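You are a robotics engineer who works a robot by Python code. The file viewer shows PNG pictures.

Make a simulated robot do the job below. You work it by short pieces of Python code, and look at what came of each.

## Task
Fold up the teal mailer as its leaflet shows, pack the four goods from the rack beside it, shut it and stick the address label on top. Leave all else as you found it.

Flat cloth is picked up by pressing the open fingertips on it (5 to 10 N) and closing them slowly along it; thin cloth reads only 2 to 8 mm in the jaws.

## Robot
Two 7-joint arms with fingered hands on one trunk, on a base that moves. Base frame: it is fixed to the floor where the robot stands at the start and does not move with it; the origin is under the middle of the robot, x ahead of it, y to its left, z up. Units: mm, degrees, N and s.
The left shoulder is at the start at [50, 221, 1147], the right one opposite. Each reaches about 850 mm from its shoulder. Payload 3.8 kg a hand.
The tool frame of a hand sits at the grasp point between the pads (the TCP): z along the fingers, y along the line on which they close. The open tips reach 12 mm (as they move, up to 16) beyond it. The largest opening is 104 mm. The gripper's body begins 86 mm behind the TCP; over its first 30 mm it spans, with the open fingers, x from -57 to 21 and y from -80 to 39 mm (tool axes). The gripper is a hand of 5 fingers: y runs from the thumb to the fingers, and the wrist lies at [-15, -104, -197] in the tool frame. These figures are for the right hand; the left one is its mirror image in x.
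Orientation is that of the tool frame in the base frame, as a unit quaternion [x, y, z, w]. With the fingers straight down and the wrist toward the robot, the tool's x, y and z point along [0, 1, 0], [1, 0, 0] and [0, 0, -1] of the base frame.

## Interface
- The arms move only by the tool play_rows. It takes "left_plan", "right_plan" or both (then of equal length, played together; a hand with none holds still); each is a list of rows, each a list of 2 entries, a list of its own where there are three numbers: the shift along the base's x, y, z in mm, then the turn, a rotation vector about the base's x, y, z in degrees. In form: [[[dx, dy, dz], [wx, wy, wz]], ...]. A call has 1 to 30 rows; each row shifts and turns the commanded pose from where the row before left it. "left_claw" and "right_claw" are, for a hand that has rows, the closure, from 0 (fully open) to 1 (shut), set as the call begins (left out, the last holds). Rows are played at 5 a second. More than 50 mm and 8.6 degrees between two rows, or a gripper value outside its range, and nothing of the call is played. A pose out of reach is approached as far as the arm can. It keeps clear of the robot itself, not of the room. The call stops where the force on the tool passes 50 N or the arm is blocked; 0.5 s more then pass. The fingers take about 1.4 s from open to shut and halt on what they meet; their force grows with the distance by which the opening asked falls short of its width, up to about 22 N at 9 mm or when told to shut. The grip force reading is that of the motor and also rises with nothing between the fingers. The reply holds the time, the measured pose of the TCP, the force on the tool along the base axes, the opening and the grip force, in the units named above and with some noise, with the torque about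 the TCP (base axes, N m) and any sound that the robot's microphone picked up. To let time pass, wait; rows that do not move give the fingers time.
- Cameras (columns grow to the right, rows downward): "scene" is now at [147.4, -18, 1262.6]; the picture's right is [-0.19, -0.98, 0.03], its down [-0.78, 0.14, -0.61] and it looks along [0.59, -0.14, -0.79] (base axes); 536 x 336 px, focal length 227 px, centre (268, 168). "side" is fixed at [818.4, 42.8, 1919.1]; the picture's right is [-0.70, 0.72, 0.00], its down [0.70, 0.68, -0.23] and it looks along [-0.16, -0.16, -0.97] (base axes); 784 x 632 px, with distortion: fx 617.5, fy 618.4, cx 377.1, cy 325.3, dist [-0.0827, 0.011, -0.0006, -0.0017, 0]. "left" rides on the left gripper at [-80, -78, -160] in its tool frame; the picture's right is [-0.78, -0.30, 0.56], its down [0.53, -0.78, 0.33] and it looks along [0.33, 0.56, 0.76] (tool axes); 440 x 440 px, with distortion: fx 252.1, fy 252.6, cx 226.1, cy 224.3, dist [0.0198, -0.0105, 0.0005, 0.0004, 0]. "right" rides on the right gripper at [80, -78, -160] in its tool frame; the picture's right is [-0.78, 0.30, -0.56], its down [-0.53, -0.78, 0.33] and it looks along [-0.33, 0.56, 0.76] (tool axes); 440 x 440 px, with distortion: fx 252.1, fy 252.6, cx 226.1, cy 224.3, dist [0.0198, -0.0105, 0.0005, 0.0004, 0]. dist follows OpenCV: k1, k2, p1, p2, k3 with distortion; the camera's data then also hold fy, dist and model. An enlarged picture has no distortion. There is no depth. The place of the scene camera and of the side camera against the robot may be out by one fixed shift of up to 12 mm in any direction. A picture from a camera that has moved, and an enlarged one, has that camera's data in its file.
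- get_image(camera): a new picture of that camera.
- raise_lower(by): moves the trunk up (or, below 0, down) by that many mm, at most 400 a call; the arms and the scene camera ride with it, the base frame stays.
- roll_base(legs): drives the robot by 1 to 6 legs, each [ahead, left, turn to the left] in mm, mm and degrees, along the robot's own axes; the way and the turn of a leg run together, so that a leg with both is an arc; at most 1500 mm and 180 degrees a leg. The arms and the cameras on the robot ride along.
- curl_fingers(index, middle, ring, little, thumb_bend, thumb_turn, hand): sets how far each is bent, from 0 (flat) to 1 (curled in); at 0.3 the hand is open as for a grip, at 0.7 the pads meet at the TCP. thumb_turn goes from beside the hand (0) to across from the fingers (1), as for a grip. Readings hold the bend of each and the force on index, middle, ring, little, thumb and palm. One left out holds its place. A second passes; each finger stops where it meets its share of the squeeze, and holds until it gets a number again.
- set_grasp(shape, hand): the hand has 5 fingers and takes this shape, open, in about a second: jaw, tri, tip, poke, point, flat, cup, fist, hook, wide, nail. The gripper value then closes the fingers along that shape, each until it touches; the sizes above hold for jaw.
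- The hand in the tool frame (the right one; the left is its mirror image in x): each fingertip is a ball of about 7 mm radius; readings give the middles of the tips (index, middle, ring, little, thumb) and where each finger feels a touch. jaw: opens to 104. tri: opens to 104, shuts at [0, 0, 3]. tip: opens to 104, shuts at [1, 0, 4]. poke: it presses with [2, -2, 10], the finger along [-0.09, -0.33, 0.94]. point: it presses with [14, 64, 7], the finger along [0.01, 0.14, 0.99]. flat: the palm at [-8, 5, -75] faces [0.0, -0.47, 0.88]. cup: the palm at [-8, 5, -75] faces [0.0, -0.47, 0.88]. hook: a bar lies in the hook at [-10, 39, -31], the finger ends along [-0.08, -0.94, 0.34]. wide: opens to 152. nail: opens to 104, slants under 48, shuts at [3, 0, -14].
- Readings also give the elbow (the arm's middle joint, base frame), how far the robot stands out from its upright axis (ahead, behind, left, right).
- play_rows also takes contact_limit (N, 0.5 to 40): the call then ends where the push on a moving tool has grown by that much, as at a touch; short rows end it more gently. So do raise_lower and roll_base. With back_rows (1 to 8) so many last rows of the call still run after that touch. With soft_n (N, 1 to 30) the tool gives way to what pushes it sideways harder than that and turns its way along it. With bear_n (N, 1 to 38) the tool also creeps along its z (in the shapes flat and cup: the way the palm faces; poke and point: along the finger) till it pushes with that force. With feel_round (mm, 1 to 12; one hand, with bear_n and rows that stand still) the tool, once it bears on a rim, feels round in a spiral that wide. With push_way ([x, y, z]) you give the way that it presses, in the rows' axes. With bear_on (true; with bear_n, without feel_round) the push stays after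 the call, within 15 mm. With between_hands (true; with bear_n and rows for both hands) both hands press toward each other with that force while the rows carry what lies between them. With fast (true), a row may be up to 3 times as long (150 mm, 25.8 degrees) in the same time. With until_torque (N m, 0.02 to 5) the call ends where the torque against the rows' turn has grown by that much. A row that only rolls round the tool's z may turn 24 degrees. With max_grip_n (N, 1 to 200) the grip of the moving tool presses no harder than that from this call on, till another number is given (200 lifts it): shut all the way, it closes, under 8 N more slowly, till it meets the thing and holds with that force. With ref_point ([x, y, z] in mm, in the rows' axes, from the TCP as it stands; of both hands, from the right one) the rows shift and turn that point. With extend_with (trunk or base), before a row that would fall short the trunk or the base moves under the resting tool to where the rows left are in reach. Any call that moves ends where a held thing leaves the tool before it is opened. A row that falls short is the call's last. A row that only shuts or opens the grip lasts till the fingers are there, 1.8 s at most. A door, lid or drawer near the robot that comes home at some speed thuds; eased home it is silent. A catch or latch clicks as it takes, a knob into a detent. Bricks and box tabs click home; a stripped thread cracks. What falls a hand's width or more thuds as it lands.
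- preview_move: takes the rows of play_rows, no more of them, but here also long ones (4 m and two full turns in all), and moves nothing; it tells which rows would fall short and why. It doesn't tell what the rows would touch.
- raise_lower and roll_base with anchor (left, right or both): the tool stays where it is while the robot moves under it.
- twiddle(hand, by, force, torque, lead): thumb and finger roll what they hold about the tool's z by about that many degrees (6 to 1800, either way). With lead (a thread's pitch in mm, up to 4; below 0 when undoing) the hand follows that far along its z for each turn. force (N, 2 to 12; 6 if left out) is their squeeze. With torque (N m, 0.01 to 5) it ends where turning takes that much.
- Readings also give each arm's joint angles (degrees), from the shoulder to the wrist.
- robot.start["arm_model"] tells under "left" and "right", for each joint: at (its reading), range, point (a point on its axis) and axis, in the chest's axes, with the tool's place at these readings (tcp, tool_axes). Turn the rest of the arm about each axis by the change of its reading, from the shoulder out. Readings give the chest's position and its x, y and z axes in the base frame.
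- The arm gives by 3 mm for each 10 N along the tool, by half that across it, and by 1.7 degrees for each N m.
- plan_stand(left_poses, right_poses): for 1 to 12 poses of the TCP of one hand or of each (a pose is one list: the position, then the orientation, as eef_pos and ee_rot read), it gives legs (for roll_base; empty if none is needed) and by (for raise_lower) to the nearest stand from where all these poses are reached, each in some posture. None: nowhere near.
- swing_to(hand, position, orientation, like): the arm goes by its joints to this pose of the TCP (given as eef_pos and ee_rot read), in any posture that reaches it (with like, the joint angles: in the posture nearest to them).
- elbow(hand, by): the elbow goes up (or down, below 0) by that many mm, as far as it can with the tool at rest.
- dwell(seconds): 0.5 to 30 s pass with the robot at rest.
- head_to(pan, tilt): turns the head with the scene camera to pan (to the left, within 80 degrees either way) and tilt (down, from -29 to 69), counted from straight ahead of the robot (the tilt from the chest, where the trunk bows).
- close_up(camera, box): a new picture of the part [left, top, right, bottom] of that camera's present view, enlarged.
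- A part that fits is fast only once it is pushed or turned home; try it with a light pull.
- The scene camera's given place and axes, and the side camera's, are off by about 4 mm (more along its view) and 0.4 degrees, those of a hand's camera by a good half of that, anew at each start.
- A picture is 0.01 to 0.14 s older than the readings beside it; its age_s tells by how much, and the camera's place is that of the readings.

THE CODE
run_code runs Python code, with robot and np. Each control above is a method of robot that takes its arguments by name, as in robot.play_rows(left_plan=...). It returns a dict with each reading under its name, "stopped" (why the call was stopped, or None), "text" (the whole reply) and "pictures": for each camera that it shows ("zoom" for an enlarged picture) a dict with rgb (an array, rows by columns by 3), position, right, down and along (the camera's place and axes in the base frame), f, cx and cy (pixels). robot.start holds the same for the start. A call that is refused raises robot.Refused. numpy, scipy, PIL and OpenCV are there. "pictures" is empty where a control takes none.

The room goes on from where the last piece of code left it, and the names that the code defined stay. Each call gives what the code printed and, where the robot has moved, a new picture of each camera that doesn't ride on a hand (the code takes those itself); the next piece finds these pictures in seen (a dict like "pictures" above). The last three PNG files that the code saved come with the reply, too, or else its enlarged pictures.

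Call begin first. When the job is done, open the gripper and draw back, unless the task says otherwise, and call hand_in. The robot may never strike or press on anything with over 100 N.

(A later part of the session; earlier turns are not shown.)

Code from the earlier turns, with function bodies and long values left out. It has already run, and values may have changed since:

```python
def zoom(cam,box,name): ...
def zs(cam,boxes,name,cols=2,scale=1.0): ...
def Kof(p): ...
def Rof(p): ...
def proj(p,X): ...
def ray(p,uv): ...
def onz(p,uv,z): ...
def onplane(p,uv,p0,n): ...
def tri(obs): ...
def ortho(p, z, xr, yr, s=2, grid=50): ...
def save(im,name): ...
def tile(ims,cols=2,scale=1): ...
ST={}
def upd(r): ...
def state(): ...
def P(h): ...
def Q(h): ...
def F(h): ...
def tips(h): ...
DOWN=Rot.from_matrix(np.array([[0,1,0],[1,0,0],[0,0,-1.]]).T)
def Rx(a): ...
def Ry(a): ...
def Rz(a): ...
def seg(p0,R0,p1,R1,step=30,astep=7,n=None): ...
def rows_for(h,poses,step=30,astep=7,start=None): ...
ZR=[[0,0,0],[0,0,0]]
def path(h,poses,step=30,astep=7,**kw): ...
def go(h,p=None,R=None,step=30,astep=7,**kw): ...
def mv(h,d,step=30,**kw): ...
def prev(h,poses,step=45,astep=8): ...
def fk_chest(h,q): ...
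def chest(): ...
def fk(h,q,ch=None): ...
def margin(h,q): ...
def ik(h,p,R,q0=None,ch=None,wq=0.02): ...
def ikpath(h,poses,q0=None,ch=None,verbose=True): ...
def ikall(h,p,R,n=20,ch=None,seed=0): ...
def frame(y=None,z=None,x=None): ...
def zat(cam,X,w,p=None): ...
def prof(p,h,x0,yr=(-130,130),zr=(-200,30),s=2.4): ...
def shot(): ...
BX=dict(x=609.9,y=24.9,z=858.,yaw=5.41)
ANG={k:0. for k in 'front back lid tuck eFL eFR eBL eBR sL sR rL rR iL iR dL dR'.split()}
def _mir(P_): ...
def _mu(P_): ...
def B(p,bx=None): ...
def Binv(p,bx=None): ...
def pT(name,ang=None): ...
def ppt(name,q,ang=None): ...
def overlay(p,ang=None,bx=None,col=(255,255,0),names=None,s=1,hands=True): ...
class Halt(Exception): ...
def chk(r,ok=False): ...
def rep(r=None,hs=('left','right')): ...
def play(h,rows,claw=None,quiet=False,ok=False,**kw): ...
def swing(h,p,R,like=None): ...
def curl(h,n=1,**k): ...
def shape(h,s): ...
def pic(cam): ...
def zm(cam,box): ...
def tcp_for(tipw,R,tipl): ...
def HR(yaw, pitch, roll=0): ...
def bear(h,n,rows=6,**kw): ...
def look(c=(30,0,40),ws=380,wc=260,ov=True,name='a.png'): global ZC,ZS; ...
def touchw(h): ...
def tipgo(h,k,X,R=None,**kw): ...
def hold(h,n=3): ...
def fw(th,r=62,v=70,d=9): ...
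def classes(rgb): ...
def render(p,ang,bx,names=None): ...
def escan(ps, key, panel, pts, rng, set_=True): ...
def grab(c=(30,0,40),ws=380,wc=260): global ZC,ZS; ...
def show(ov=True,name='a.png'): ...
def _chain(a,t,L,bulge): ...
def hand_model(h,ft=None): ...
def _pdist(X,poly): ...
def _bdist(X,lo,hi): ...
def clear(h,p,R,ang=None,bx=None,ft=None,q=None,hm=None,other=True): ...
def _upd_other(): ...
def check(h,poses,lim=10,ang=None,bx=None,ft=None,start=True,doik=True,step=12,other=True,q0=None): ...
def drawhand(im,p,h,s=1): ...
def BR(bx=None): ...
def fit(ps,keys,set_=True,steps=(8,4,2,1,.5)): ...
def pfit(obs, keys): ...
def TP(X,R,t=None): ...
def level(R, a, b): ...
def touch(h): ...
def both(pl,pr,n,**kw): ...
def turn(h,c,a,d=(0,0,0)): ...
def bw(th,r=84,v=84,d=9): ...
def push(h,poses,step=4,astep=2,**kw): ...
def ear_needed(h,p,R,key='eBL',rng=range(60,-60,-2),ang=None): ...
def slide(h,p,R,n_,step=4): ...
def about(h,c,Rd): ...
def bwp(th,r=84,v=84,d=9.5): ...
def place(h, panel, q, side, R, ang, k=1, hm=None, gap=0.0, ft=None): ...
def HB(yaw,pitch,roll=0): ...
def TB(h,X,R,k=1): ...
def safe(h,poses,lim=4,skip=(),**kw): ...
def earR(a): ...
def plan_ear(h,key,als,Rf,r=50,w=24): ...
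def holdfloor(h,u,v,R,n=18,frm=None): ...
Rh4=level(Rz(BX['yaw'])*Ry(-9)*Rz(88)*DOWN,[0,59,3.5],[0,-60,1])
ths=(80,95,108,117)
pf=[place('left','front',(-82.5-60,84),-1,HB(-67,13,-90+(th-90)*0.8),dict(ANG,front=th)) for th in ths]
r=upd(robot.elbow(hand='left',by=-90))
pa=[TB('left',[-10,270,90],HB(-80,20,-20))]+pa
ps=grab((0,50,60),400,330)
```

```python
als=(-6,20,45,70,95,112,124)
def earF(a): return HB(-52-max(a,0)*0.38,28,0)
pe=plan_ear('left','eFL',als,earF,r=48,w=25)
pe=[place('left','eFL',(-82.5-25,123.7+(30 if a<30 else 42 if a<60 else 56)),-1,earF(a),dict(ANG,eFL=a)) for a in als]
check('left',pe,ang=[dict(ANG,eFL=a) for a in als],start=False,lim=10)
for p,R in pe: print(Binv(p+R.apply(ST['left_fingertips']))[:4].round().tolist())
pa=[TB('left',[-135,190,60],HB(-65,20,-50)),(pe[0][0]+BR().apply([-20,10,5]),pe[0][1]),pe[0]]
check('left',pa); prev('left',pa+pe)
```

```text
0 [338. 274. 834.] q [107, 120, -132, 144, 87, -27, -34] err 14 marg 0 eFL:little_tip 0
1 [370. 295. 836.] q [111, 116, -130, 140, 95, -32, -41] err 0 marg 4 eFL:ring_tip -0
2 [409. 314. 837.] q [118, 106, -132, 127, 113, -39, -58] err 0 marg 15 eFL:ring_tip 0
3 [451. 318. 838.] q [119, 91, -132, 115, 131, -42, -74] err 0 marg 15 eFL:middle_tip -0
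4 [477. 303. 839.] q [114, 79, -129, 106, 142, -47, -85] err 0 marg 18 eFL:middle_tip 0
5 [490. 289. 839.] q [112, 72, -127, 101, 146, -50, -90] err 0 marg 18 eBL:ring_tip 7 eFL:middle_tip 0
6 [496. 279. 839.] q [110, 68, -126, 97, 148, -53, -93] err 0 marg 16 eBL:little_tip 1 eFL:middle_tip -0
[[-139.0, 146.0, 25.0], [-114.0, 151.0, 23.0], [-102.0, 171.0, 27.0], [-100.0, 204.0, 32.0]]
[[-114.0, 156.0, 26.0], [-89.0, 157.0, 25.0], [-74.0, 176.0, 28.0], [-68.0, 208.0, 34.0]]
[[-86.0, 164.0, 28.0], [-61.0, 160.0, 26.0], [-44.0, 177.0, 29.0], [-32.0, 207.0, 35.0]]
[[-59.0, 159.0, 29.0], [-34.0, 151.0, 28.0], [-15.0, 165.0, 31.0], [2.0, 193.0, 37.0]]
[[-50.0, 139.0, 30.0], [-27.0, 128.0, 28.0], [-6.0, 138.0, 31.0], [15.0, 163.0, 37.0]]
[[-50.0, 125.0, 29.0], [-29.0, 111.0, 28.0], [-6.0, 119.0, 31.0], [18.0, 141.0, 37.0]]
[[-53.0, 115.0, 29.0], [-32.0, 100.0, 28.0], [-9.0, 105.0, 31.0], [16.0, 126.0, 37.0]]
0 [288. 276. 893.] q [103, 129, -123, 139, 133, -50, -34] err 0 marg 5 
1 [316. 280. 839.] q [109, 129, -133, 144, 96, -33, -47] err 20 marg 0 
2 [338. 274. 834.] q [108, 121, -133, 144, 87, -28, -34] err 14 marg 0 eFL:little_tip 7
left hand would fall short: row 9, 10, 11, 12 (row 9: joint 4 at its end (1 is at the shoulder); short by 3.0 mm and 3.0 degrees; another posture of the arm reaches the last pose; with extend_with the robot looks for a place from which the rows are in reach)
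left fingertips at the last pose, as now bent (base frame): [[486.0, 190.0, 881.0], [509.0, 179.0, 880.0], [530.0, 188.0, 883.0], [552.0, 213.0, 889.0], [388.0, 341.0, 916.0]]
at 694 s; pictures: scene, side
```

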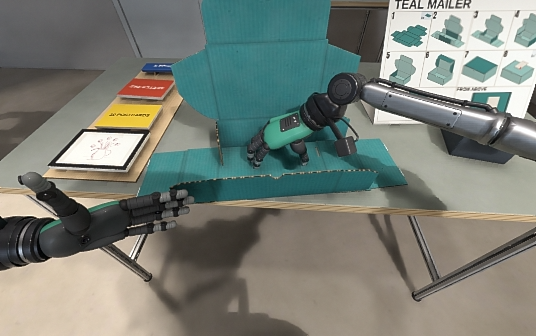

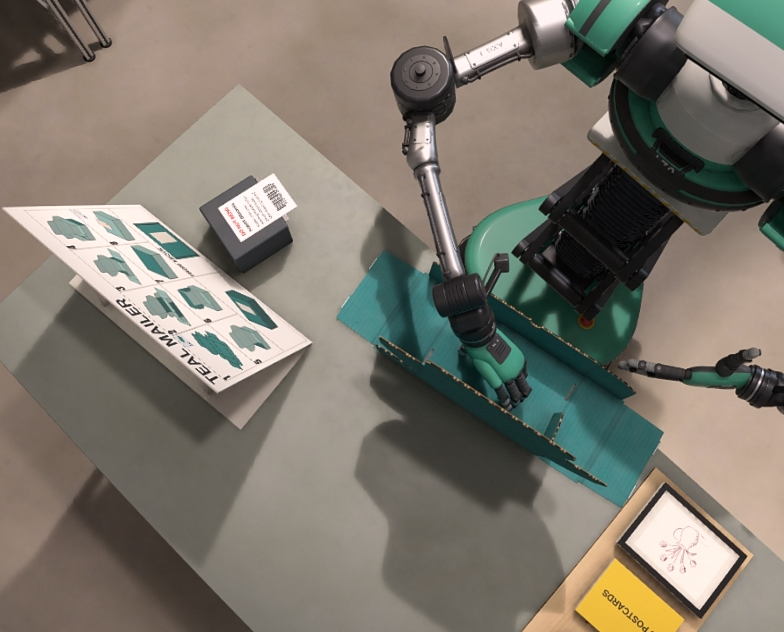

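```python
def earF(a): return HB(-70-max(a,0)*0.22,18+max(a,0)*0.08,-40+min(max(a,0),70)*40/70)
pe=[place('left','eFL',(-82.5-(42 if a<10 else 36 if a<30 else 30 if a<60 else 25),123.7+(42 if a<60 else 56)),-1,earF(a),dict(ANG,eFL=a)) for a in als]
w=check('left',pe,ang=[dict(ANG,eFL=a) for a in als],start=False,lim=10)
for p,R in pe: print(Binv(p+R.apply(ST['left_fingertips']))[:4].round().tolist())
pa=[(pe[0][0]+BR().apply([-15,10,5]),pe[0][1]),pe[0]]
check('left',pa); r=prev('left',pa+pe)
if 'every row' in r['text'] and w>-2:
    safe('left',pa,step=15)
    push('left',pe[1:],step=5); hold('left',8); rep(); print(touch('left'))
    push('left',[pe[-2],pe[-3],(pe[-3][0]+BR().apply([-5,55,5]),pe[-3][1])],step=6); hold('left',4)
    ANG.update(eFL=95); ps=grab((0,80,60),300,300); fit(ps,['x','y','yaw','back'])
    escan(ps,'front','front',[(-163,-120),(-163,120)],(70,110)); escan(ps,'eFL','eFL',[(-161.5,124),(-157,176),(-145,199.8)],(70,115)); escan(ps,'eBL','eBL',[(157,176),(145,199.8),(88,199.8)],(70,115)); show()
```

```text
0 [326. 269. 860.] q [110, 116, -132, 131, 135, -45, -47] err 0 marg 13 eFL:ring2 0
1 [362. 296. 847.] q [114, 108, -132, 123, 137, -47, -58] err 0 marg 15 eFL:ring_tip -0
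2 [407. 311. 836.] q [115, 97, -132, 115, 141, -47, -74] err 0 marg 15 eFL:ring_tip 0
3 [463. 320. 831.] q [113, 85, -130, 106, 147, -47, -92] err 0 marg 17 eFL:middle_tip 0
4 [482. 303. 835.] q [112, 77, -129, 102, 148, -49, -93] err 0 marg 16 eFL:middle_tip 0
5 [490. 288. 837.] q [112, 72, -128, 100, 149, -50, -92] err 0 marg 15 eBL:ring_tip 7 eFL:middle_tip 0
6 [492. 278. 838.] q [112, 69, -128, 99, 148, -51, -92] err 0 marg 16 eBL:little_tip 3 eFL:middle_tip 0
[[-131.0, 163.0, 55.0], [-110.0, 163.0, 41.0], [-100.0, 182.0, 29.0], [-98.0, 213.0, 19.0]]
[[-108.0, 171.0, 46.0], [-85.0, 169.0, 36.0], [-71.0, 186.0, 28.0], [-63.0, 217.0, 21.0]]
[[-87.0, 168.0, 37.0], [-63.0, 162.0, 31.0], [-44.0, 177.0, 28.0], [-30.0, 206.0, 27.0]]
[[-58.0, 162.0, 28.0], [-34.0, 151.0, 28.0], [-13.0, 162.0, 30.0], [6.0, 189.0, 34.0]]
[[-50.0, 140.0, 29.0], [-27.0, 128.0, 28.0], [-5.0, 137.0, 31.0], [17.0, 161.0, 36.0]]
[[-50.0, 125.0, 29.0], [-29.0, 111.0, 28.0], [-6.0, 119.0, 31.0], [18.0, 141.0, 36.0]]
[[-53.0, 115.0, 29.0], [-32.0, 100.0, 28.0], [-10.0, 106.0, 31.0], [15.0, 127.0, 37.0]]
0 [310. 277. 865.] q [112, 123, -132, 133, 131, -50, -45] err 0 marg 11 
1 [326. 269. 860.] q [111, 116, -132, 131, 134, -45, -47] err 0 marg 13 eFL:ring_tip 7
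every row is in reach
left fingertips at the last pose, as now bent (base frame): [[486.0, 190.0, 881.0], [508.0, 179.0, 880.0], [530.0, 189.0, 883.0], [551.0, 215.0, 888.0], [383.0, 337.0, 916.0]]
0 [310. 277. 865.]  
1 [326. 269. 860.]  eFL:ring_tip 7
l p [324.8 269.6 859.6] F [0.2 0.  0.6] w 168.6 ff [0.0, 0.0, 0.0, 0.0, 0.0, 0.1] q [109, 116, -130, 131, 135, -45, -47]
l p [492.5 277.8 838.8] F [-0.5  0.6 -0.2] w 168.8 ff [1.2, 0.0, 0.0, 0.1, 0.0, 0.0] q [104, 72, -118, 100, 143, -53, -88]
r p [562.5  75.8 861.7] F [ 0.   0.3 18. ] w 91.3 ff [5.4, 2.9, 0.0, 0.1, 10.1, 0.0] q [86, 31, -86, 89, 100, -54, -51]
{'ix': [-59.0, 107.0, 31.0]}
fit x=556.0 y=85.5 yaw=9.9 back=86.0
front edge fit 83.5 per camera [83.5 83. ] [136.  142.7]
eFL edge fit 92.0 per camera [92.  91.5] [145.9 143.3]
eBL edge fit 98.5 per camera [ 98.5 100.5] [135.1 137.6]
at 718 s; pictures: scene, side, a.png
```

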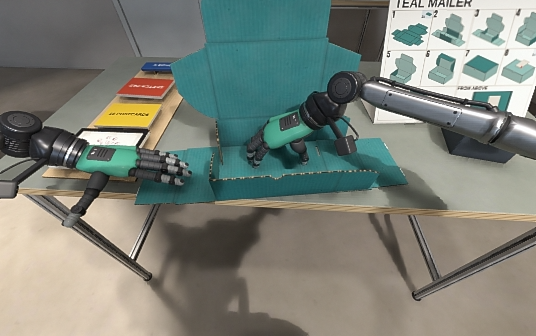

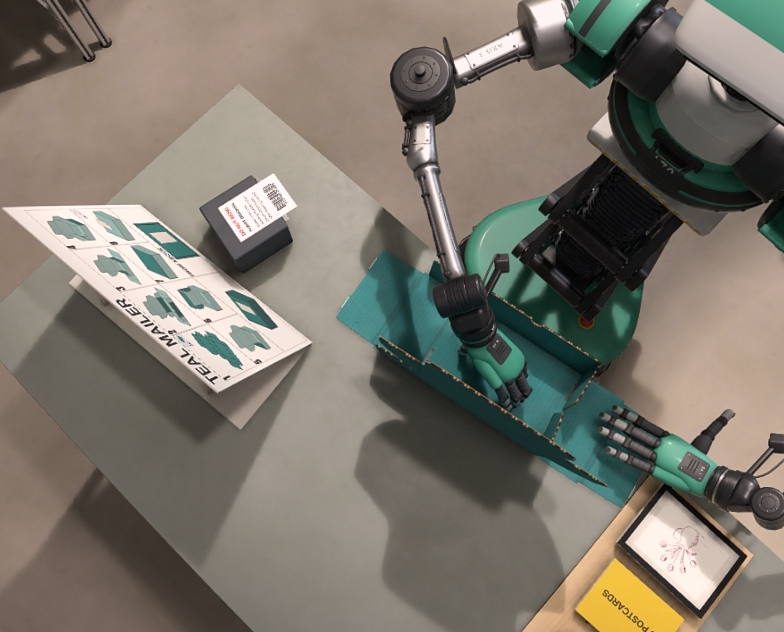

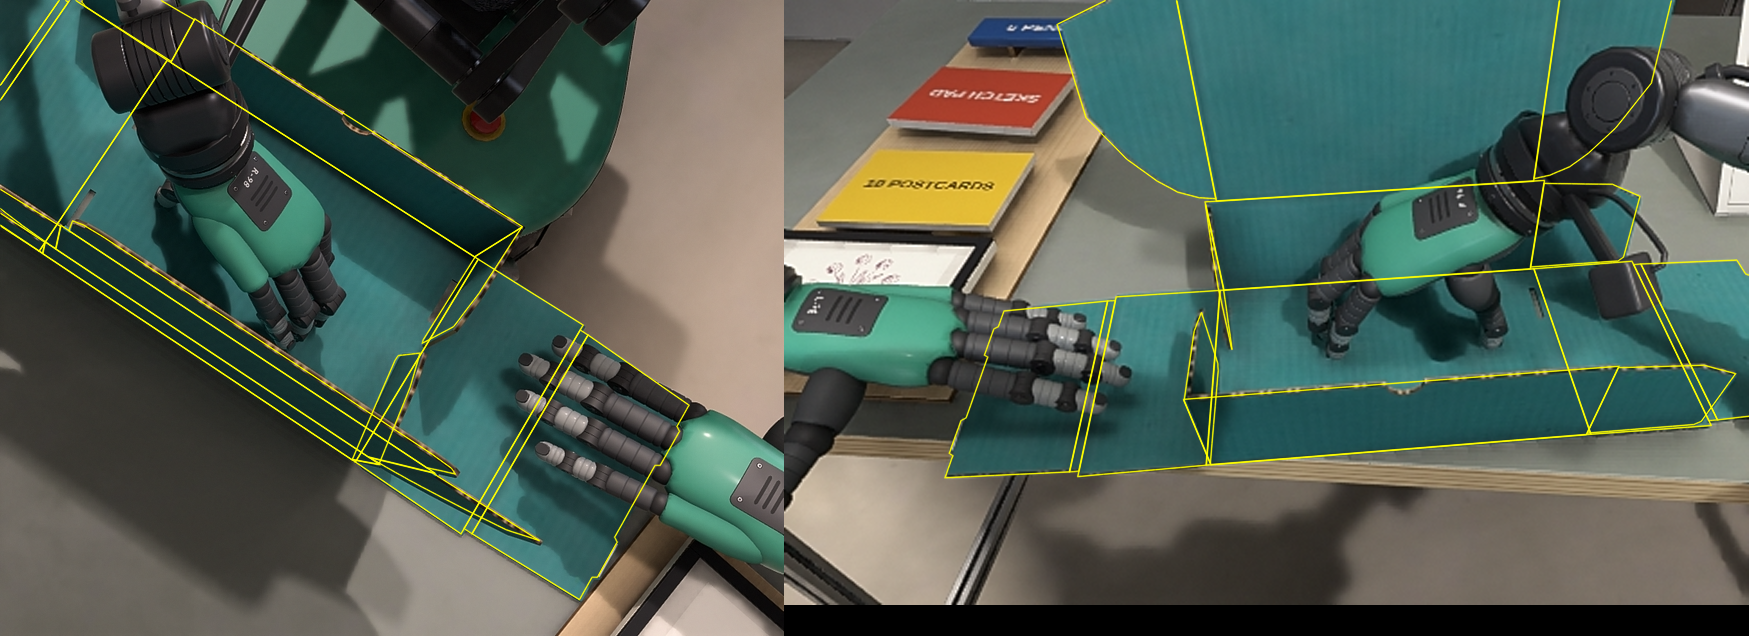

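```python
safe('left',[TB('left',[-30,230,130],HB(-80,35,0))],step=20,quiet=True)
mv('right',[0,0,25],step=8,quiet=True)
Rq=Rz(BX['yaw'])*Rz(75)*DOWN
safe('right',[(B([-15,-25,115]),Rh4),(B([-40,-240,130]),Rq)],step=25)
shape('left','jaw'); shape('left','jaw'); shape('right','flat'); curl('right',3,thumb_bend=0,thumb_turn=0)
r=upd(robot.roll_base(legs=[[85,-50,0]],anchor='both')); rep(r); print(ST['robot x, y, heading'],ST['chest position'],ST['left_fingertips'],ST['right_fingertips'])
Rh5=level(Rz(BX['yaw'])*Ry(-9)*Rz(-88)*DOWN,[0,59,3.5],[0,-60,1])
check('left',[(B([-15,200,125]),Rh5),(B([-10,15,125]),Rh5),(B([2,15,30]),Rh5)])
def earRB(a): return HB(88-min(max(a,0),90)*0.08,28,0)
als=(15,40,65,90,108,124)
pe=[place('right','eBR',(82.5+24,-123.7-(50 if a<60 else 58)),-1,earRB(a),dict(ANG,eBR=a)) for a in als]
p0=TB('right',[128,-168,24],earRB(0))
pa=[(p0[0]+BR().apply([-60,-65,70]),p0[1]),(p0[0]+BR().apply([0,-55,10]),p0[1]),p0]
check('right',pa); check('right',pe,ang=[dict(ANG,eBR=a) for a in als],start=False)
```

```text
0 [441. 400. 953.]  
0 [546.  58. 967.]  
1 [ 558. -158.  982.]  
r p [ 558.  -160.2  979.4] F [ 0.8  0.1 -0.8] w 103.8 ff [0.0, 0.0, 0.0, 0.0, 0.1, 0.0] q [94, 60, -76, 92, 118, -77, -55]
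l p [445.3 396.7 953.9] F [-0.5 -0.3  0.6] w 102.8 ff [0.0, 0.0, 0.0, 0.1, 0.0, 0.0] q [110, 116, -96, 117, 128, -80, -71]
r p [ 557.8 -161.7  979.3] F [ 0.   0.2 -0.5] w 166.9 ff [0.0, 0.0, 0.0, 0.0, 0.0, 0.0] q [92, 69, -75, 116, 116, -70, -40]
[134.2, -3.9, -0.1] [150.3, -1.3, 1137.4] [[-5.9, 54.0, 4.9], [11.2, 58.5, 4.1], [28.6, 59.7, 0.1], [43.0, 55.6, -18.6], [0.3, -60.2, 2.2]] [[12.1, 95.7, -23.9], [-10.6, 104.8, -19.1], [-33.0, 98.4, -24.4], [-54.8, 75.0, -36.0], [107.2, -45.0, -88.4]]
0 [507. 280. 977.] q [111, 100, -94, 128, 118, -67, -56] err 0 marg 16 
1 [544.  99. 977.] q [111, 67, -95, 130, 101, -53, -20] err 0 marg 12 
2 [555. 101. 882.] q [102, 66, -103, 127, 89, -42, -22] err 0 marg 15 
0 [ 666. -231.  905.] q [82, 54, -74, 72, 129, -83, -84] err 0 marg 32 
1 [ 724. -211.  845.] q [82, 36, -76, 45, 127, -85, -95] err 0 marg 30 
2 [ 714. -157.  835.] q [80, 35, -76, 54, 126, -78, -89] err 0 marg 35 eBR:index1 10
0 [ 666. -171.  835.] q [75, 48, -73, 74, 125, -73, -83] err 0 marg 39 eBR:middle2 -0
1 [ 652. -175.  836.] q [73, 52, -73, 80, 125, -69, -81] err 0 marg 39 eBR:index_tip 0
2 [ 613. -162.  838.] q [71, 59, -74, 93, 123, -62, -75] err 0 marg 41 eBR:index_tip 0
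3 [ 596. -139.  839.] q [71, 61, -75, 100, 121, -57, -69] err 0 marg 43 eBR:middle_tip 0
4 [ 592. -121.  839.] q [71, 59, -76, 101, 119, -55, -67] err 0 marg 43 eBR:middle_tip 0
5 [ 593. -107.  838.] q [72, 57, -76, 101, 118, -54, -65] err 0 marg 43 eBR:ring_tip 0
at 735 s; pictures: scene, side
```

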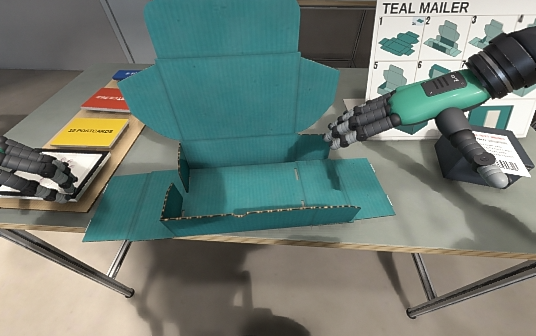

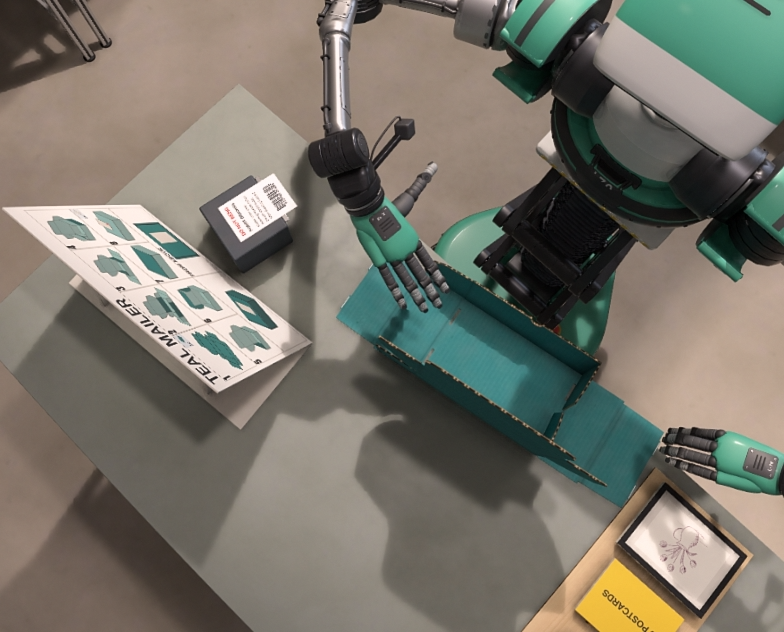

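```python
src=open('lib7.py').read().replace("Y=X-[775,0,851]","Y=X-[LEAF[0],0,851]").replace("[310,-162,60]","[310,LEAF[1],60]").replace("[495,405,850],[1060,605,885]","[495,408,850],[1060,605,882]").replace("_MCP=np","LEAF=[748,-165]\n_MCP=np")
open('lib7.py','w').write(src); exec(src); exec(open('lib9.py').read())
ps=grab((0,0,60),400,330); fit(ps,['x','y','yaw','back'])
safe('left',[(B([-15,200,125]),Rh5),(B([-10,15,125]),Rh5)],step=25,quiet=True)
holdfloor('left',2,15,Rh5)
p0=TB('right',[126,-170,24],earRB(0))
pa=[(p0[0]+BR().apply([-60,-60,70]),p0[1]),(p0[0]+BR().apply([-5,-45,15]),p0[1]),p0]
pe=[place('right','eBR',(82.5+24,-123.7-(50 if a<60 else 58)),-1,earRB(a),dict(ANG,eBR=a)) for a in als]
pe[0]=TB('right',[99,-176,24],earRB(15))
check('right',pa,lim=25,doik=False)
safe('right',pa,step=15)
push('right',pe,step=5); hold('right',8); rep(); print(touch('right'))
push('right',[pe[-2],pe[-3],(pe[-3][0]+BR().apply([-5,-55,5]),pe[-3][1])],step=6); hold('right',4)
ANG.update(eBR=95); ps=grab((0,-40,60),300,300); fit(ps,['x','y','yaw','back'])
escan(ps,'eBR','eBR',[(157,-176),(145,-199.8),(88,-199.8)],(70,115)); show()
```

```text
fit x=556.5 y=86.5 yaw=9.8 back=86.0
0 [508. 281. 977.]  
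1 [544. 100. 977.]  
0 [556. 102. 892.]  
1 [556. 102. 876.]  
l p [556.4 101.2 861.2] F [-2.2  2.7 18.8] w 96.9 ff [0.5, 5.0, 0.0, 0.0, 13.0, 0.1] q [94, 66, -98, 126, 85, -42, -22]
0 [ 664. -228.  905.]  
1 [ 715. -203.  850.]  eBR:middle_tip 16 leaflet:palm 18
2 [ 712. -158.  835.]  eBR:index2 6 leaflet:palm 15 table:middle_tip 18
0 [ 664. -228.  905.]  
1 [ 715. -203.  850.]  
2 [ 712. -158.  835.]  eBR:index2 6
r p [ 711.8 -159.7  836. ] F [ 0.6  0.5 -0.5] w 167.6 ff [0.1, 0.0, 0.0, 0.0, 0.0, 0.0] q [80, 37, -76, 56, 126, -77, -89]
l p [556.9 100.1 862. ] F [-0.1  2.3 17.9] w 95.1 ff [0.5, 6.7, 0.0, 0.1, 10.3, 0.1] q [94, 66, -98, 126, 85, -42, -22]
r p [ 592.9 -105.7  838.2] F [-0.5 -0.8  0.2] w 167.5 ff [0.0, 0.9, 0.0, 0.0, 0.0, 0.0] q [75, 58, -80, 102, 119, -53, -64]
{'mid': [36.0, -91.0, 28.0]}
fit x=557.5 y=84.5 yaw=9.6 back=88.5
eBR edge fit 88.5 per camera [88.5 89. ] [149.4 149.7]
at 768 s; pictures: scene, side, a.png
```

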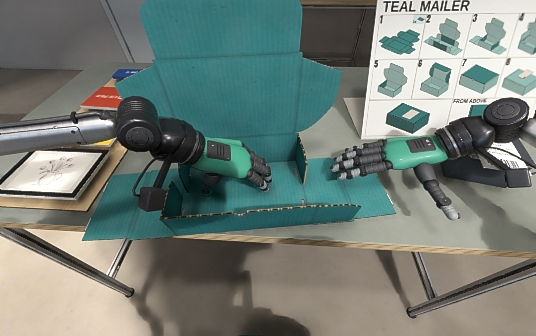

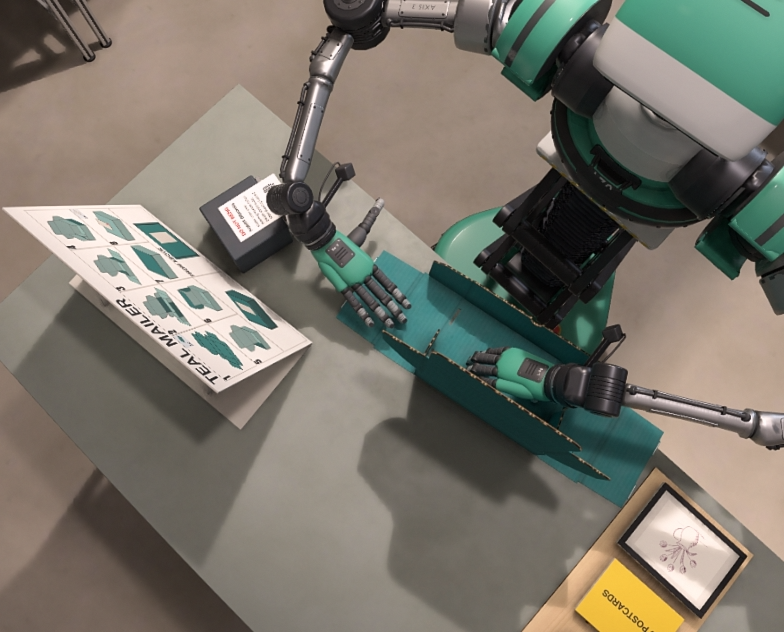

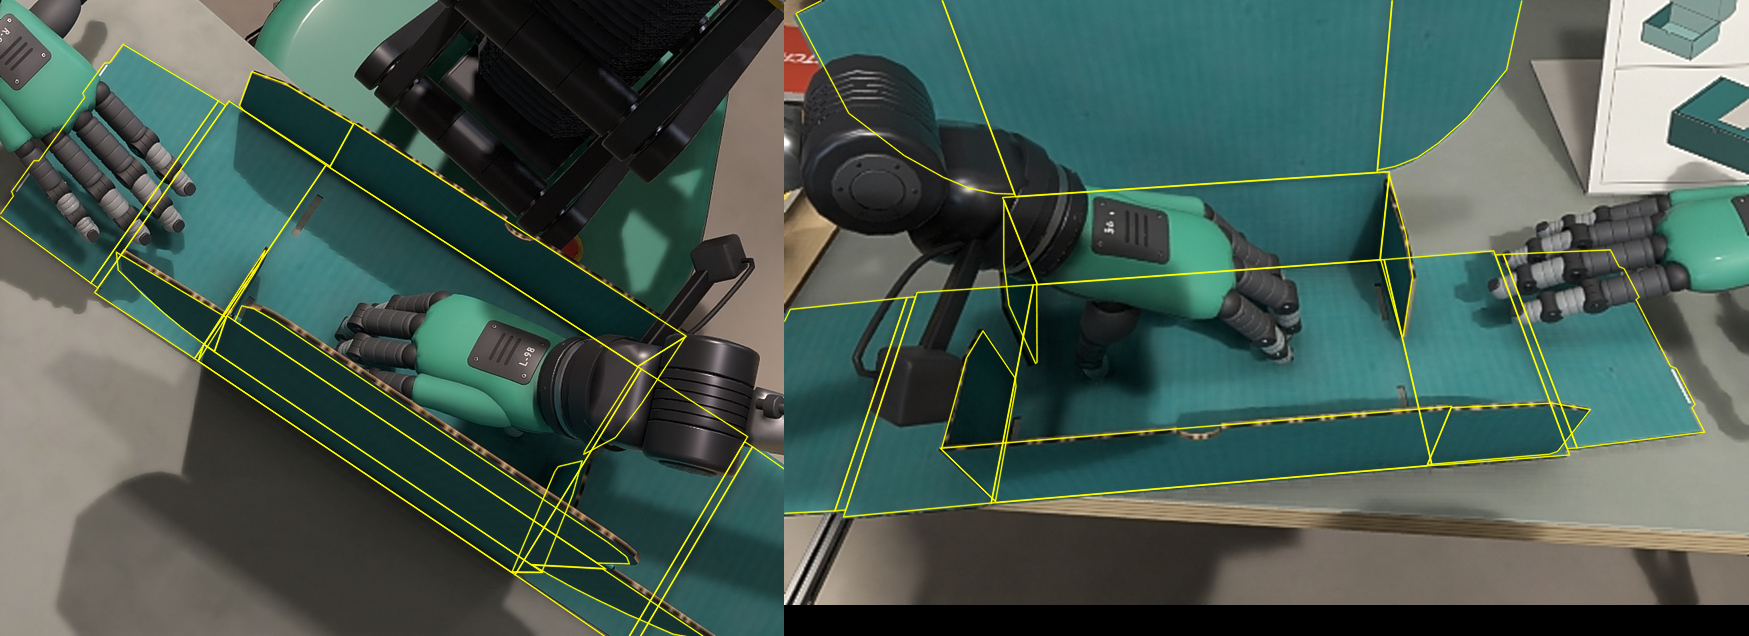

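```python
pe=[place('right','eBR',(82.5+24,-123.7-58),-1,earRB(a),dict(ANG,eBR=a)) for a in (90,110,130)]
print(check('right',pe,ang=[dict(ANG,eBR=a) for a in (90,110,130)],start=False,doik=False))
push('right',pe,step=5); hold('right',8)
push('right',[pe[-2],pe[-3],(pe[-3][0]+BR().apply([-5,-55,5]),pe[-3][1])],step=6); hold('right',4)
ps=grab((0,-40,60),300,300); fit(ps,['x','y','yaw','back'])
escan(ps,'eBR','eBR',[(157,-176),(145,-199.8),(88,-199.8)],(70,115))
als=(-6,20,45,70,95,112,126)
def earFR(a): return HB(70+max(a,0)*0.22,18+max(a,0)*0.08,40-min(max(a,0),70)*40/70)
pe=[place('right','eFR',(-82.5-(42 if a<10 else 36 if a<30 else 30 if a<60 else 22),-123.7-(42 if a<60 else 58)),-1,earFR(a),dict(ANG,eFR=a)) for a in als]
w=check('right',pe,ang=[dict(ANG,eFR=a) for a in als],start=False,lim=10)
pa=[TB('right',[-10,-245,70],HB(80,26,10)),TB('right',[-115,-240,65],HB(74,20,35)),(pe[0][0]+BR().apply([-15,-10,5]),pe[0][1]),pe[0]]
check('right',pa); r=prev('right',pa+pe)
```

```text
0 [ 595. -142.  836.]  eBR:middle_tip 0
1 [ 592. -122.  836.]  eBR:middle_tip 0
2 [ 594. -105.  836.]  eBR:ring_tip -0
-0.29103806540456834
fit x=557.5 y=85.5 yaw=9.6 back=88.5
eBR edge fit 95.0 per camera [95.  94.5] [149.2 150. ]
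0 [ 399. -164.  859.] q [62, 96, -86, 131, 147, -43, -57] err 0 marg 13 eFR:ring2 -0
1 [ 441. -177.  847.] q [65, 89, -83, 123, 142, -48, -62] err 0 marg 21 eFR:ring_tip 0
2 [ 488. -177.  837.] q [68, 80, -81, 116, 136, -52, -71] err 0 marg 28 eFR:ring_tip 0
3 [ 546. -167.  831.] q [71, 70, -80, 106, 131, -57, -82] err 0 marg 33 eFR:middle_tip 0
4 [ 559. -143.  835.] q [74, 63, -80, 102, 128, -61, -80] err 0 marg 36 eFR:middle_tip 0
5 [ 561. -127.  837.] q [76, 59, -81, 100, 126, -64, -79] err 0 marg 38 eBR:ring2 5 eFR:middle_tip 0
6 [ 560. -115.  839.] q [77, 56, -82, 100, 125, -65, -79] err 0 marg 39 eBR:little_tip -1 eFR:index_tip -0
0 [ 562. -254.  880.] q [72, 76, -73, 99, 135, -70, -73] err 0 marg 29 
1 [ 418. -249.  883.] q [67, 100, -82, 121, 150, -62, -64] err 0 marg 14 
2 [ 386. -177.  864.] q [64, 100, -88, 132, 149, -45, -60] err 0 marg 12 
3 [ 399. -164.  859.] q [64, 96, -87, 131, 147, -43, -57] err 0 marg 13 eFR:ring_tip 6
every row is in reach
right fingertips at the last pose, as now bent (base frame): [[523.0, -31.0, 884.0], [541.0, -14.0, 882.0], [565.0, -16.0, 885.0], [593.0, -33.0, 892.0], [477.0, -205.0, 917.0]]
at 785 s; pictures: scene, side, 795_zoom.png, 797_zoom.png
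```

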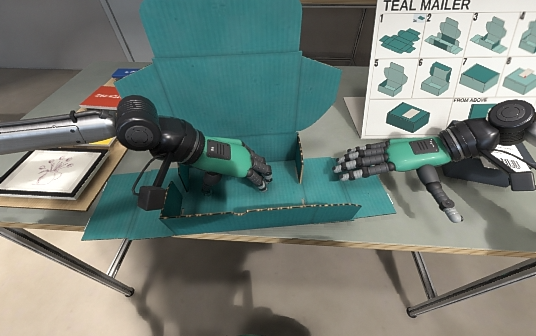

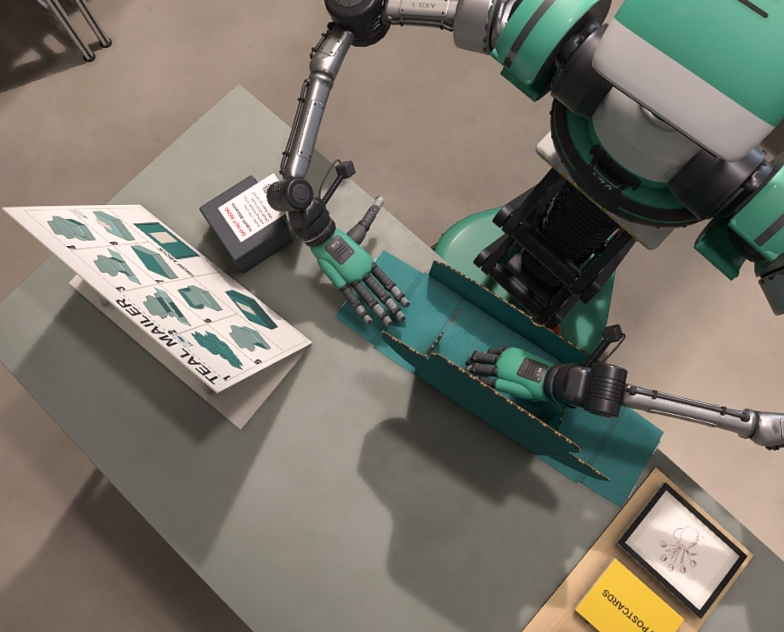

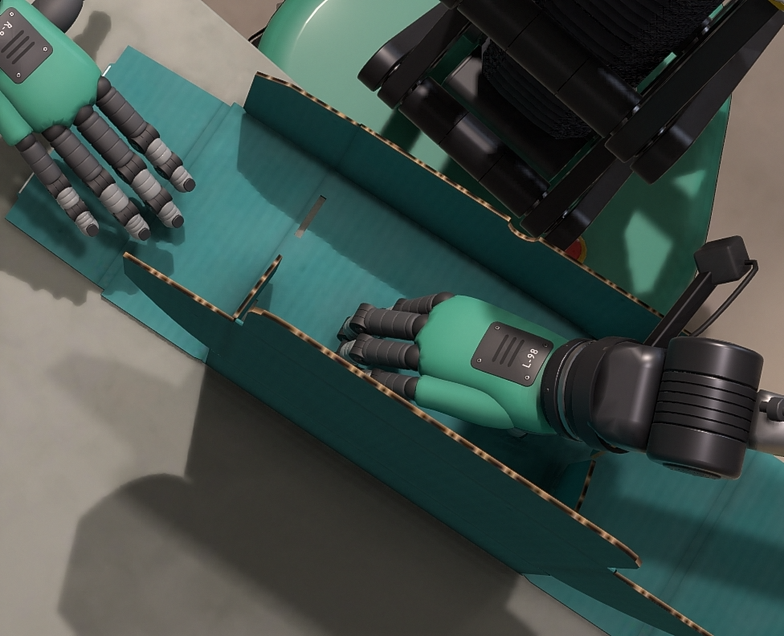

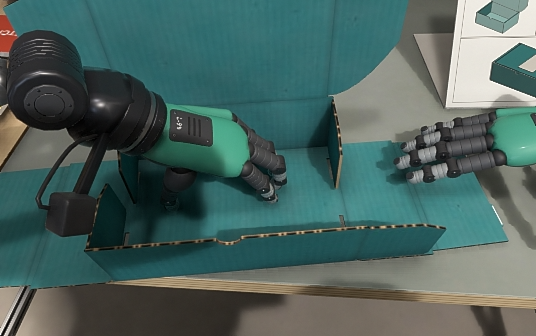

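```python
rr=dict(zip(als,(42,42,42,46,50,57,64)))
def earFR(a): return HB(70+max(a,0)*0.17,18+max(a,0)*0.08,40-min(max(a,0),70)*40/70)
pe=[place('right','eFR',(-82.5-(42 if a<10 else 36 if a<30 else 30 if a<60 else 20),-123.7-rr[a]),-1,earFR(a),dict(ANG,eFR=a)) for a in als]
w=check('right',pe,ang=[dict(ANG,eFR=a) for a in als],start=False,lim=10,doik=False)
safe('right',pa,step=20)
push('right',pe[1:],step=5); hold('right',8); rep(); print(touch('right'))
q1=place('right','eFR',(-102.5,-123.7-66),-1,earFR(112),dict(ANG,eFR=108)); q2=place('right','eFR',(-102.5,-123.7-66),-1,earFR(112),dict(ANG,eFR=88))
push('right',[q1,q2,(q2[0]+BR().apply([-5,-55,5]),q2[1])],step=6); hold('right',4)
ANG.update(eFR=95); ps=grab((0,-40,60),300,300); fit(ps,['x','y','yaw','back'])
escan(ps,'front','front',[(-163,-120),(-163,120)],(70,110)); escan(ps,'eFR','eFR',[(-161.5,-124),(-157,-176),(-145,-199.8)],(70,115)); escan(ps,'eBR','eBR',[(157,-176),(145,-199.8),(88,-199.8)],(70,115)); show()
```

```text
0 [ 399. -164.  859.]  eFR:ring2 -0
1 [ 440. -176.  847.]  eFR:ring_tip -0
2 [ 486. -174.  837.]  eFR:ring_tip -0
3 [ 529. -164.  828.]  eFR:middle_tip 0
4 [ 543. -145.  832.]  eFR:middle_tip 0
5 [ 551. -128.  835.]  eBR:ring_tip 7 eFR:middle_tip 0
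6 [ 556. -114.  838.]  eBR:little_tip 2 eFR:index_tip -0
0 [ 562. -254.  880.]  
1 [ 418. -249.  883.]  
2 [ 386. -177.  864.]  
3 [ 399. -164.  859.]  eFR:ring_tip 6
r p [ 398.  -160.3  861.8] F [-0.6  0.   0.5] w 168.3 ff [0.0, 0.0, 0.0, 0.0, 0.0, 0.0] q [59, 96, -82, 131, 147, -43, -56]
l p [557.3 100.9 862.7] F [ 0.8 -0.1 17.9] w 92.1 ff [9.3, 0.0, 0.0, 0.0, 9.2, 0.1] q [94, 66, -98, 126, 86, -42, -23]
r p [ 556.2 -114.6  839.3] F [ 0.9 -1.  -0.6] w 168.5 ff [1.3, 0.0, 0.1, 0.1, 0.1, 0.1] q [76, 60, -81, 104, 123, -59, -74]
{'ix': [-53.0, -102.0, 32.0]}
fit x=557.0 y=86.0 yaw=9.6 back=87.5
front edge fit 83.5 per camera [85.5 83.5] [140.5 146.7]
eFR edge fit 87.0 per camera [87.5 86. ] [149.4 150. ]
eBR edge fit 82.0 per camera [84.5 80.5] [149.8 127.6]
at 810 s; pictures: scene, side, a.png
```

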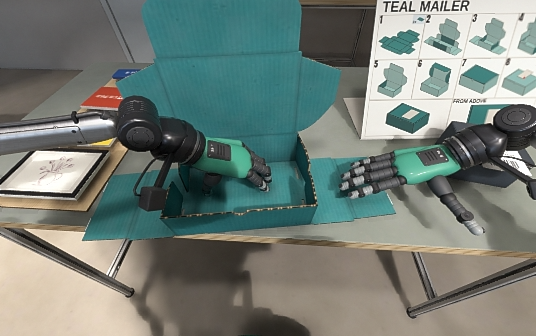

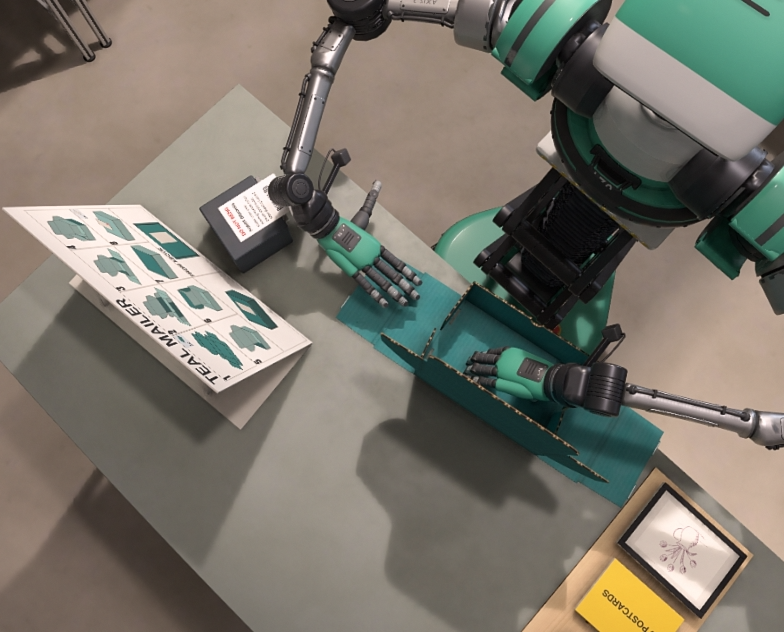

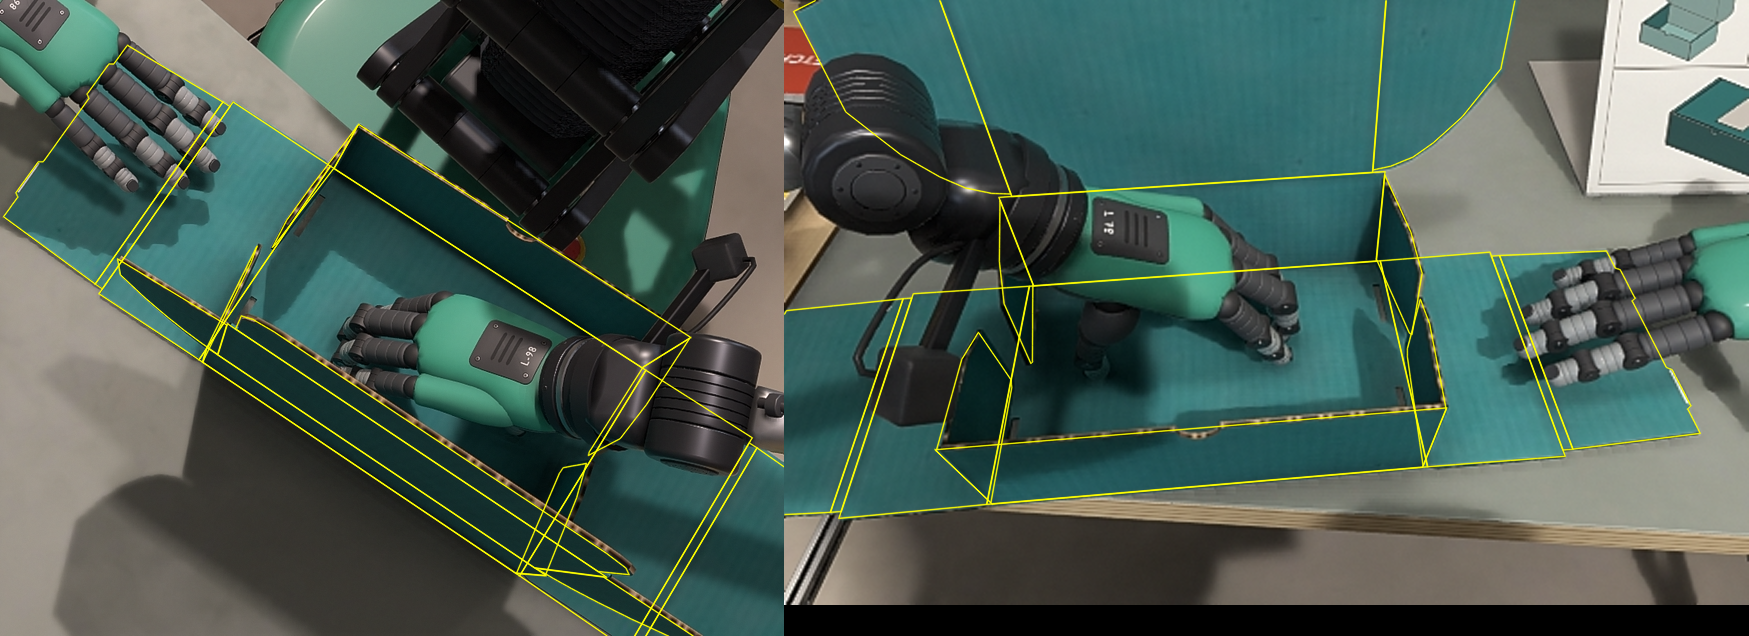

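```python
ANG.update(eBR=85,front=84.5)
R_=HB(88,28,0)
pe=[place('right','eFR',(-82.5-20,-123.7-r_),-1,R_,dict(ANG,eFR=a)) for a,r_ in ((84,48),(110,52),(133,57))]
print(check('right',pe,ang=[dict(ANG,eFR=a) for a in (84,110,133)],start=False,doik=False))
push('right',pe,step=5); hold('right',8); print(touch('right'),Binv(tips('right')))
push('right',[(P('right')+BR().apply([0,-75,3]),R_)],step=6); hold('right',3)
ps=grab((0,-40,60),300,300); escan(ps,'eFR','eFR',[(-161.5,-124),(-157,-176),(-145,-199.8)],(70,115))
pe=[place('right','eBR',(82.5+24,-123.7-56),-1,earRB(90),dict(ANG,eBR=a)) for a in (80,110,130)]
push('right',[(pe[0][0]+BR().apply([0,-20,0]),pe[0][1])]+pe,step=5); hold('right',8)
push('right',[(P('right')+BR().apply([-3,-85,3]),pe[0][1])],step=6); hold('right',4)
ps=grab((0,-40,60),300,300); fit(ps,['x','y','yaw','back'])
escan(ps,'front','front',[(-163,-120),(-163,120)],(70,110)); escan(ps,'eFR','eFR',[(-161.5,-124),(-157,-176),(-145,-199.8)],(70,115)); escan(ps,'eBR','eBR',[(157,-176),(145,-199.8),(88,-199.8)],(70,115)); show()
```

```text
0 [ 545. -157.  835.]  eFR:middle_tip 0
1 [ 546. -133.  836.]  eFR:middle_tip -0
2 [ 545. -116.  836.]  eBR:little_tip -6 eFR:index_tip 0
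-5.539629135243107
{'ix': [-58.0, -97.0, 29.0]} [[ -53.7 -105.5   28.1]
 [ -31.   -95.3   25. ]
 [  -9.9 -106.    29. ]
 [  10.7 -131.6   35.5]
 [-156.8 -255.    60.4]]
eFR edge fit 99.5 per camera [100.   95.5] [148.6 149.9]
fit x=556.5 y=86.0 yaw=9.6 back=88.0
front edge fit 81.0 per camera [81. 81.] [138.7 147.3]
eFR edge fit 97.0 per camera [97.5 96. ] [149.8 150. ]
eBR edge fit 98.0 per camera [96.5 97.5] [149.4 149.8]
at 838 s; pictures: scene, side, a.png
```

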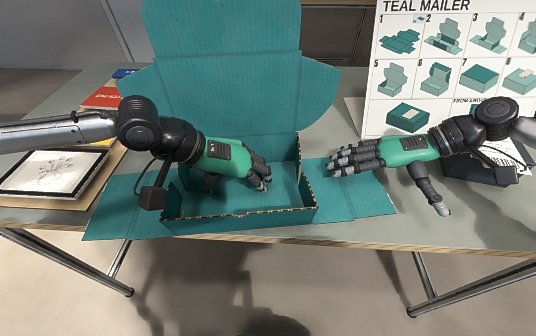

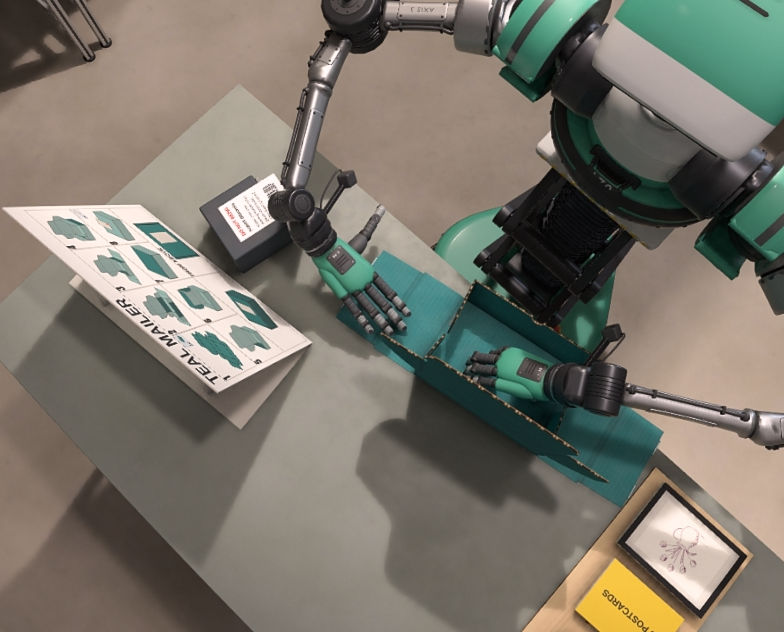

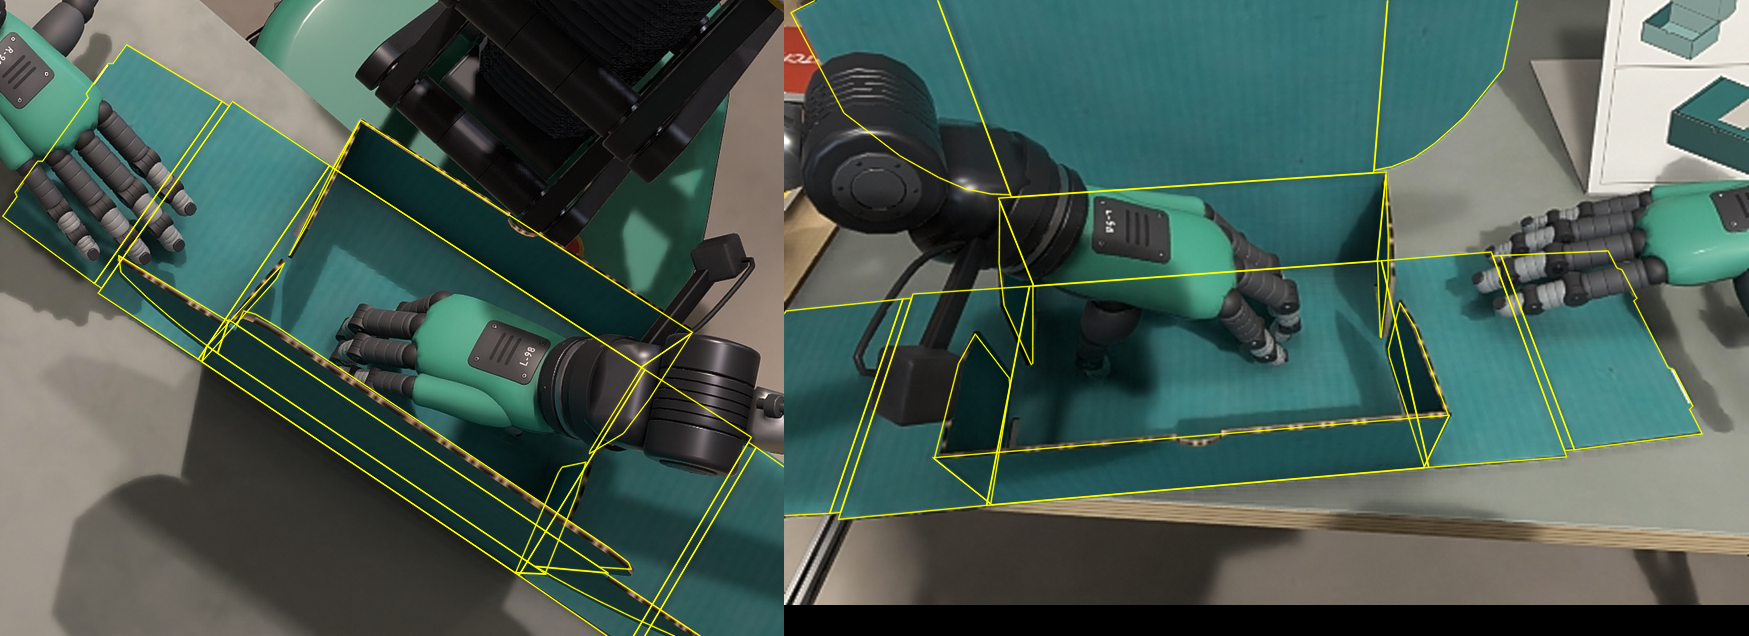

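```python
safe('right',[TB('right',[-10,-235,130],HB(82,35,0))],step=20,quiet=True)
mv('left',[0,0,25],step=8,quiet=True)
safe('left',[(B([-12,20,120]),Rh5),(B([-40,240,135]),Rz(BX['yaw']-70)*DOWN)],step=25,quiet=True)
shape('right','jaw'); shape('right','jaw'); shape('left','flat'); shape('left','flat'); play('right',[ZR]*5,claw=0.4,quiet=True)
r=upd(robot.roll_base(legs=[[-40,50,0]],anchor='both')); rep(r); print(ST['robot x, y, heading'],ST['chest position'],ST['left_fingertips'],ST['right_fingertips'])
ps=grab((20,60,80),420,360); fit(ps,['x','y','yaw','back'])
escan(ps,'dL','dL',[(233,187),(291,187),(317,115.6)],(-15,20)); escan(ps,'dR','dR',[(233,-187),(291,-187),(317,-115.6)],(-15,20)); escan(ps[:1],'lid','tuck',[(398,-90),(398,90)],(-15,15))
escan(ps,'eFL','eFL',[(-161.5,124),(-157,176),(-145,199.8)],(70,115)); escan(ps,'eBL','eBL',[(157,176),(145,199.8),(88,199.8)],(70,115))
print(ppt('dL',[(184,153),(233,187),(291,187)]),ppt('dR',[(184,-153),(233,-187),(291,-187)]))
show()
```

```text
0 [ 578. -252.  953.]  
0 [541. 104. 972.]  
1 [477. 316. 987.]  
l p [478.6 317.2 987.8] F [0.6 0.3 0.4] w 0.0 ff [0.0, 0.0, 0.0, 0.1, 0.0, 0.1] q [103, 96, -83, 128, 115, -66, -31]
r p [ 576.7 -252.6  953.9] F [-0.4 -0.2 -1.3] w 62.1 ff [0.0, 0.0, 0.0, 0.0, 0.0, 0.1] q [88, 71, -74, 88, 127, -84, -75]
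[97.5, 46.3, -0.5] [113.4, 48.7, 1133.1] [[-10.6, 92.8, -21.2], [11.3, 106.3, -17.9], [32.5, 97.6, -23.9], [54.6, 75.5, -36.4], [-39.7, 57.6, -46.1]] [[5.6, 38.6, 4.4], [-11.0, 39.1, 3.0], [-26.9, 39.1, 1.6], [-40.4, 36.8, -11.5], [-0.2, -38.8, 3.9]]
fit x=556.5 y=86.0 yaw=9.8 back=88.5
dL edge fit 0.0 per camera [0.  2.5] [146.3 144.6]
dR edge fit -0.5 per camera [-2.5  1.5] [147.  149.9]
lid edge fit -1.5 per camera [-1.5] [150.]
eFL edge fit 92.5 per camera [90.5 95.5] [146.  134.8]
eBL edge fit 97.0 per camera [95.5 97.5] [124.8 139.9]
[[ 85.7 153.  101.4]
 [ 88.2 187.  150.4]
 [ 91.3 187.  208.3]] [[  86.  -153.   101.4]
 [  88.9 -187.   150.3]
 [  91.9 -187.   208.3]]
at 854 s; pictures: scene, side, a.png
```

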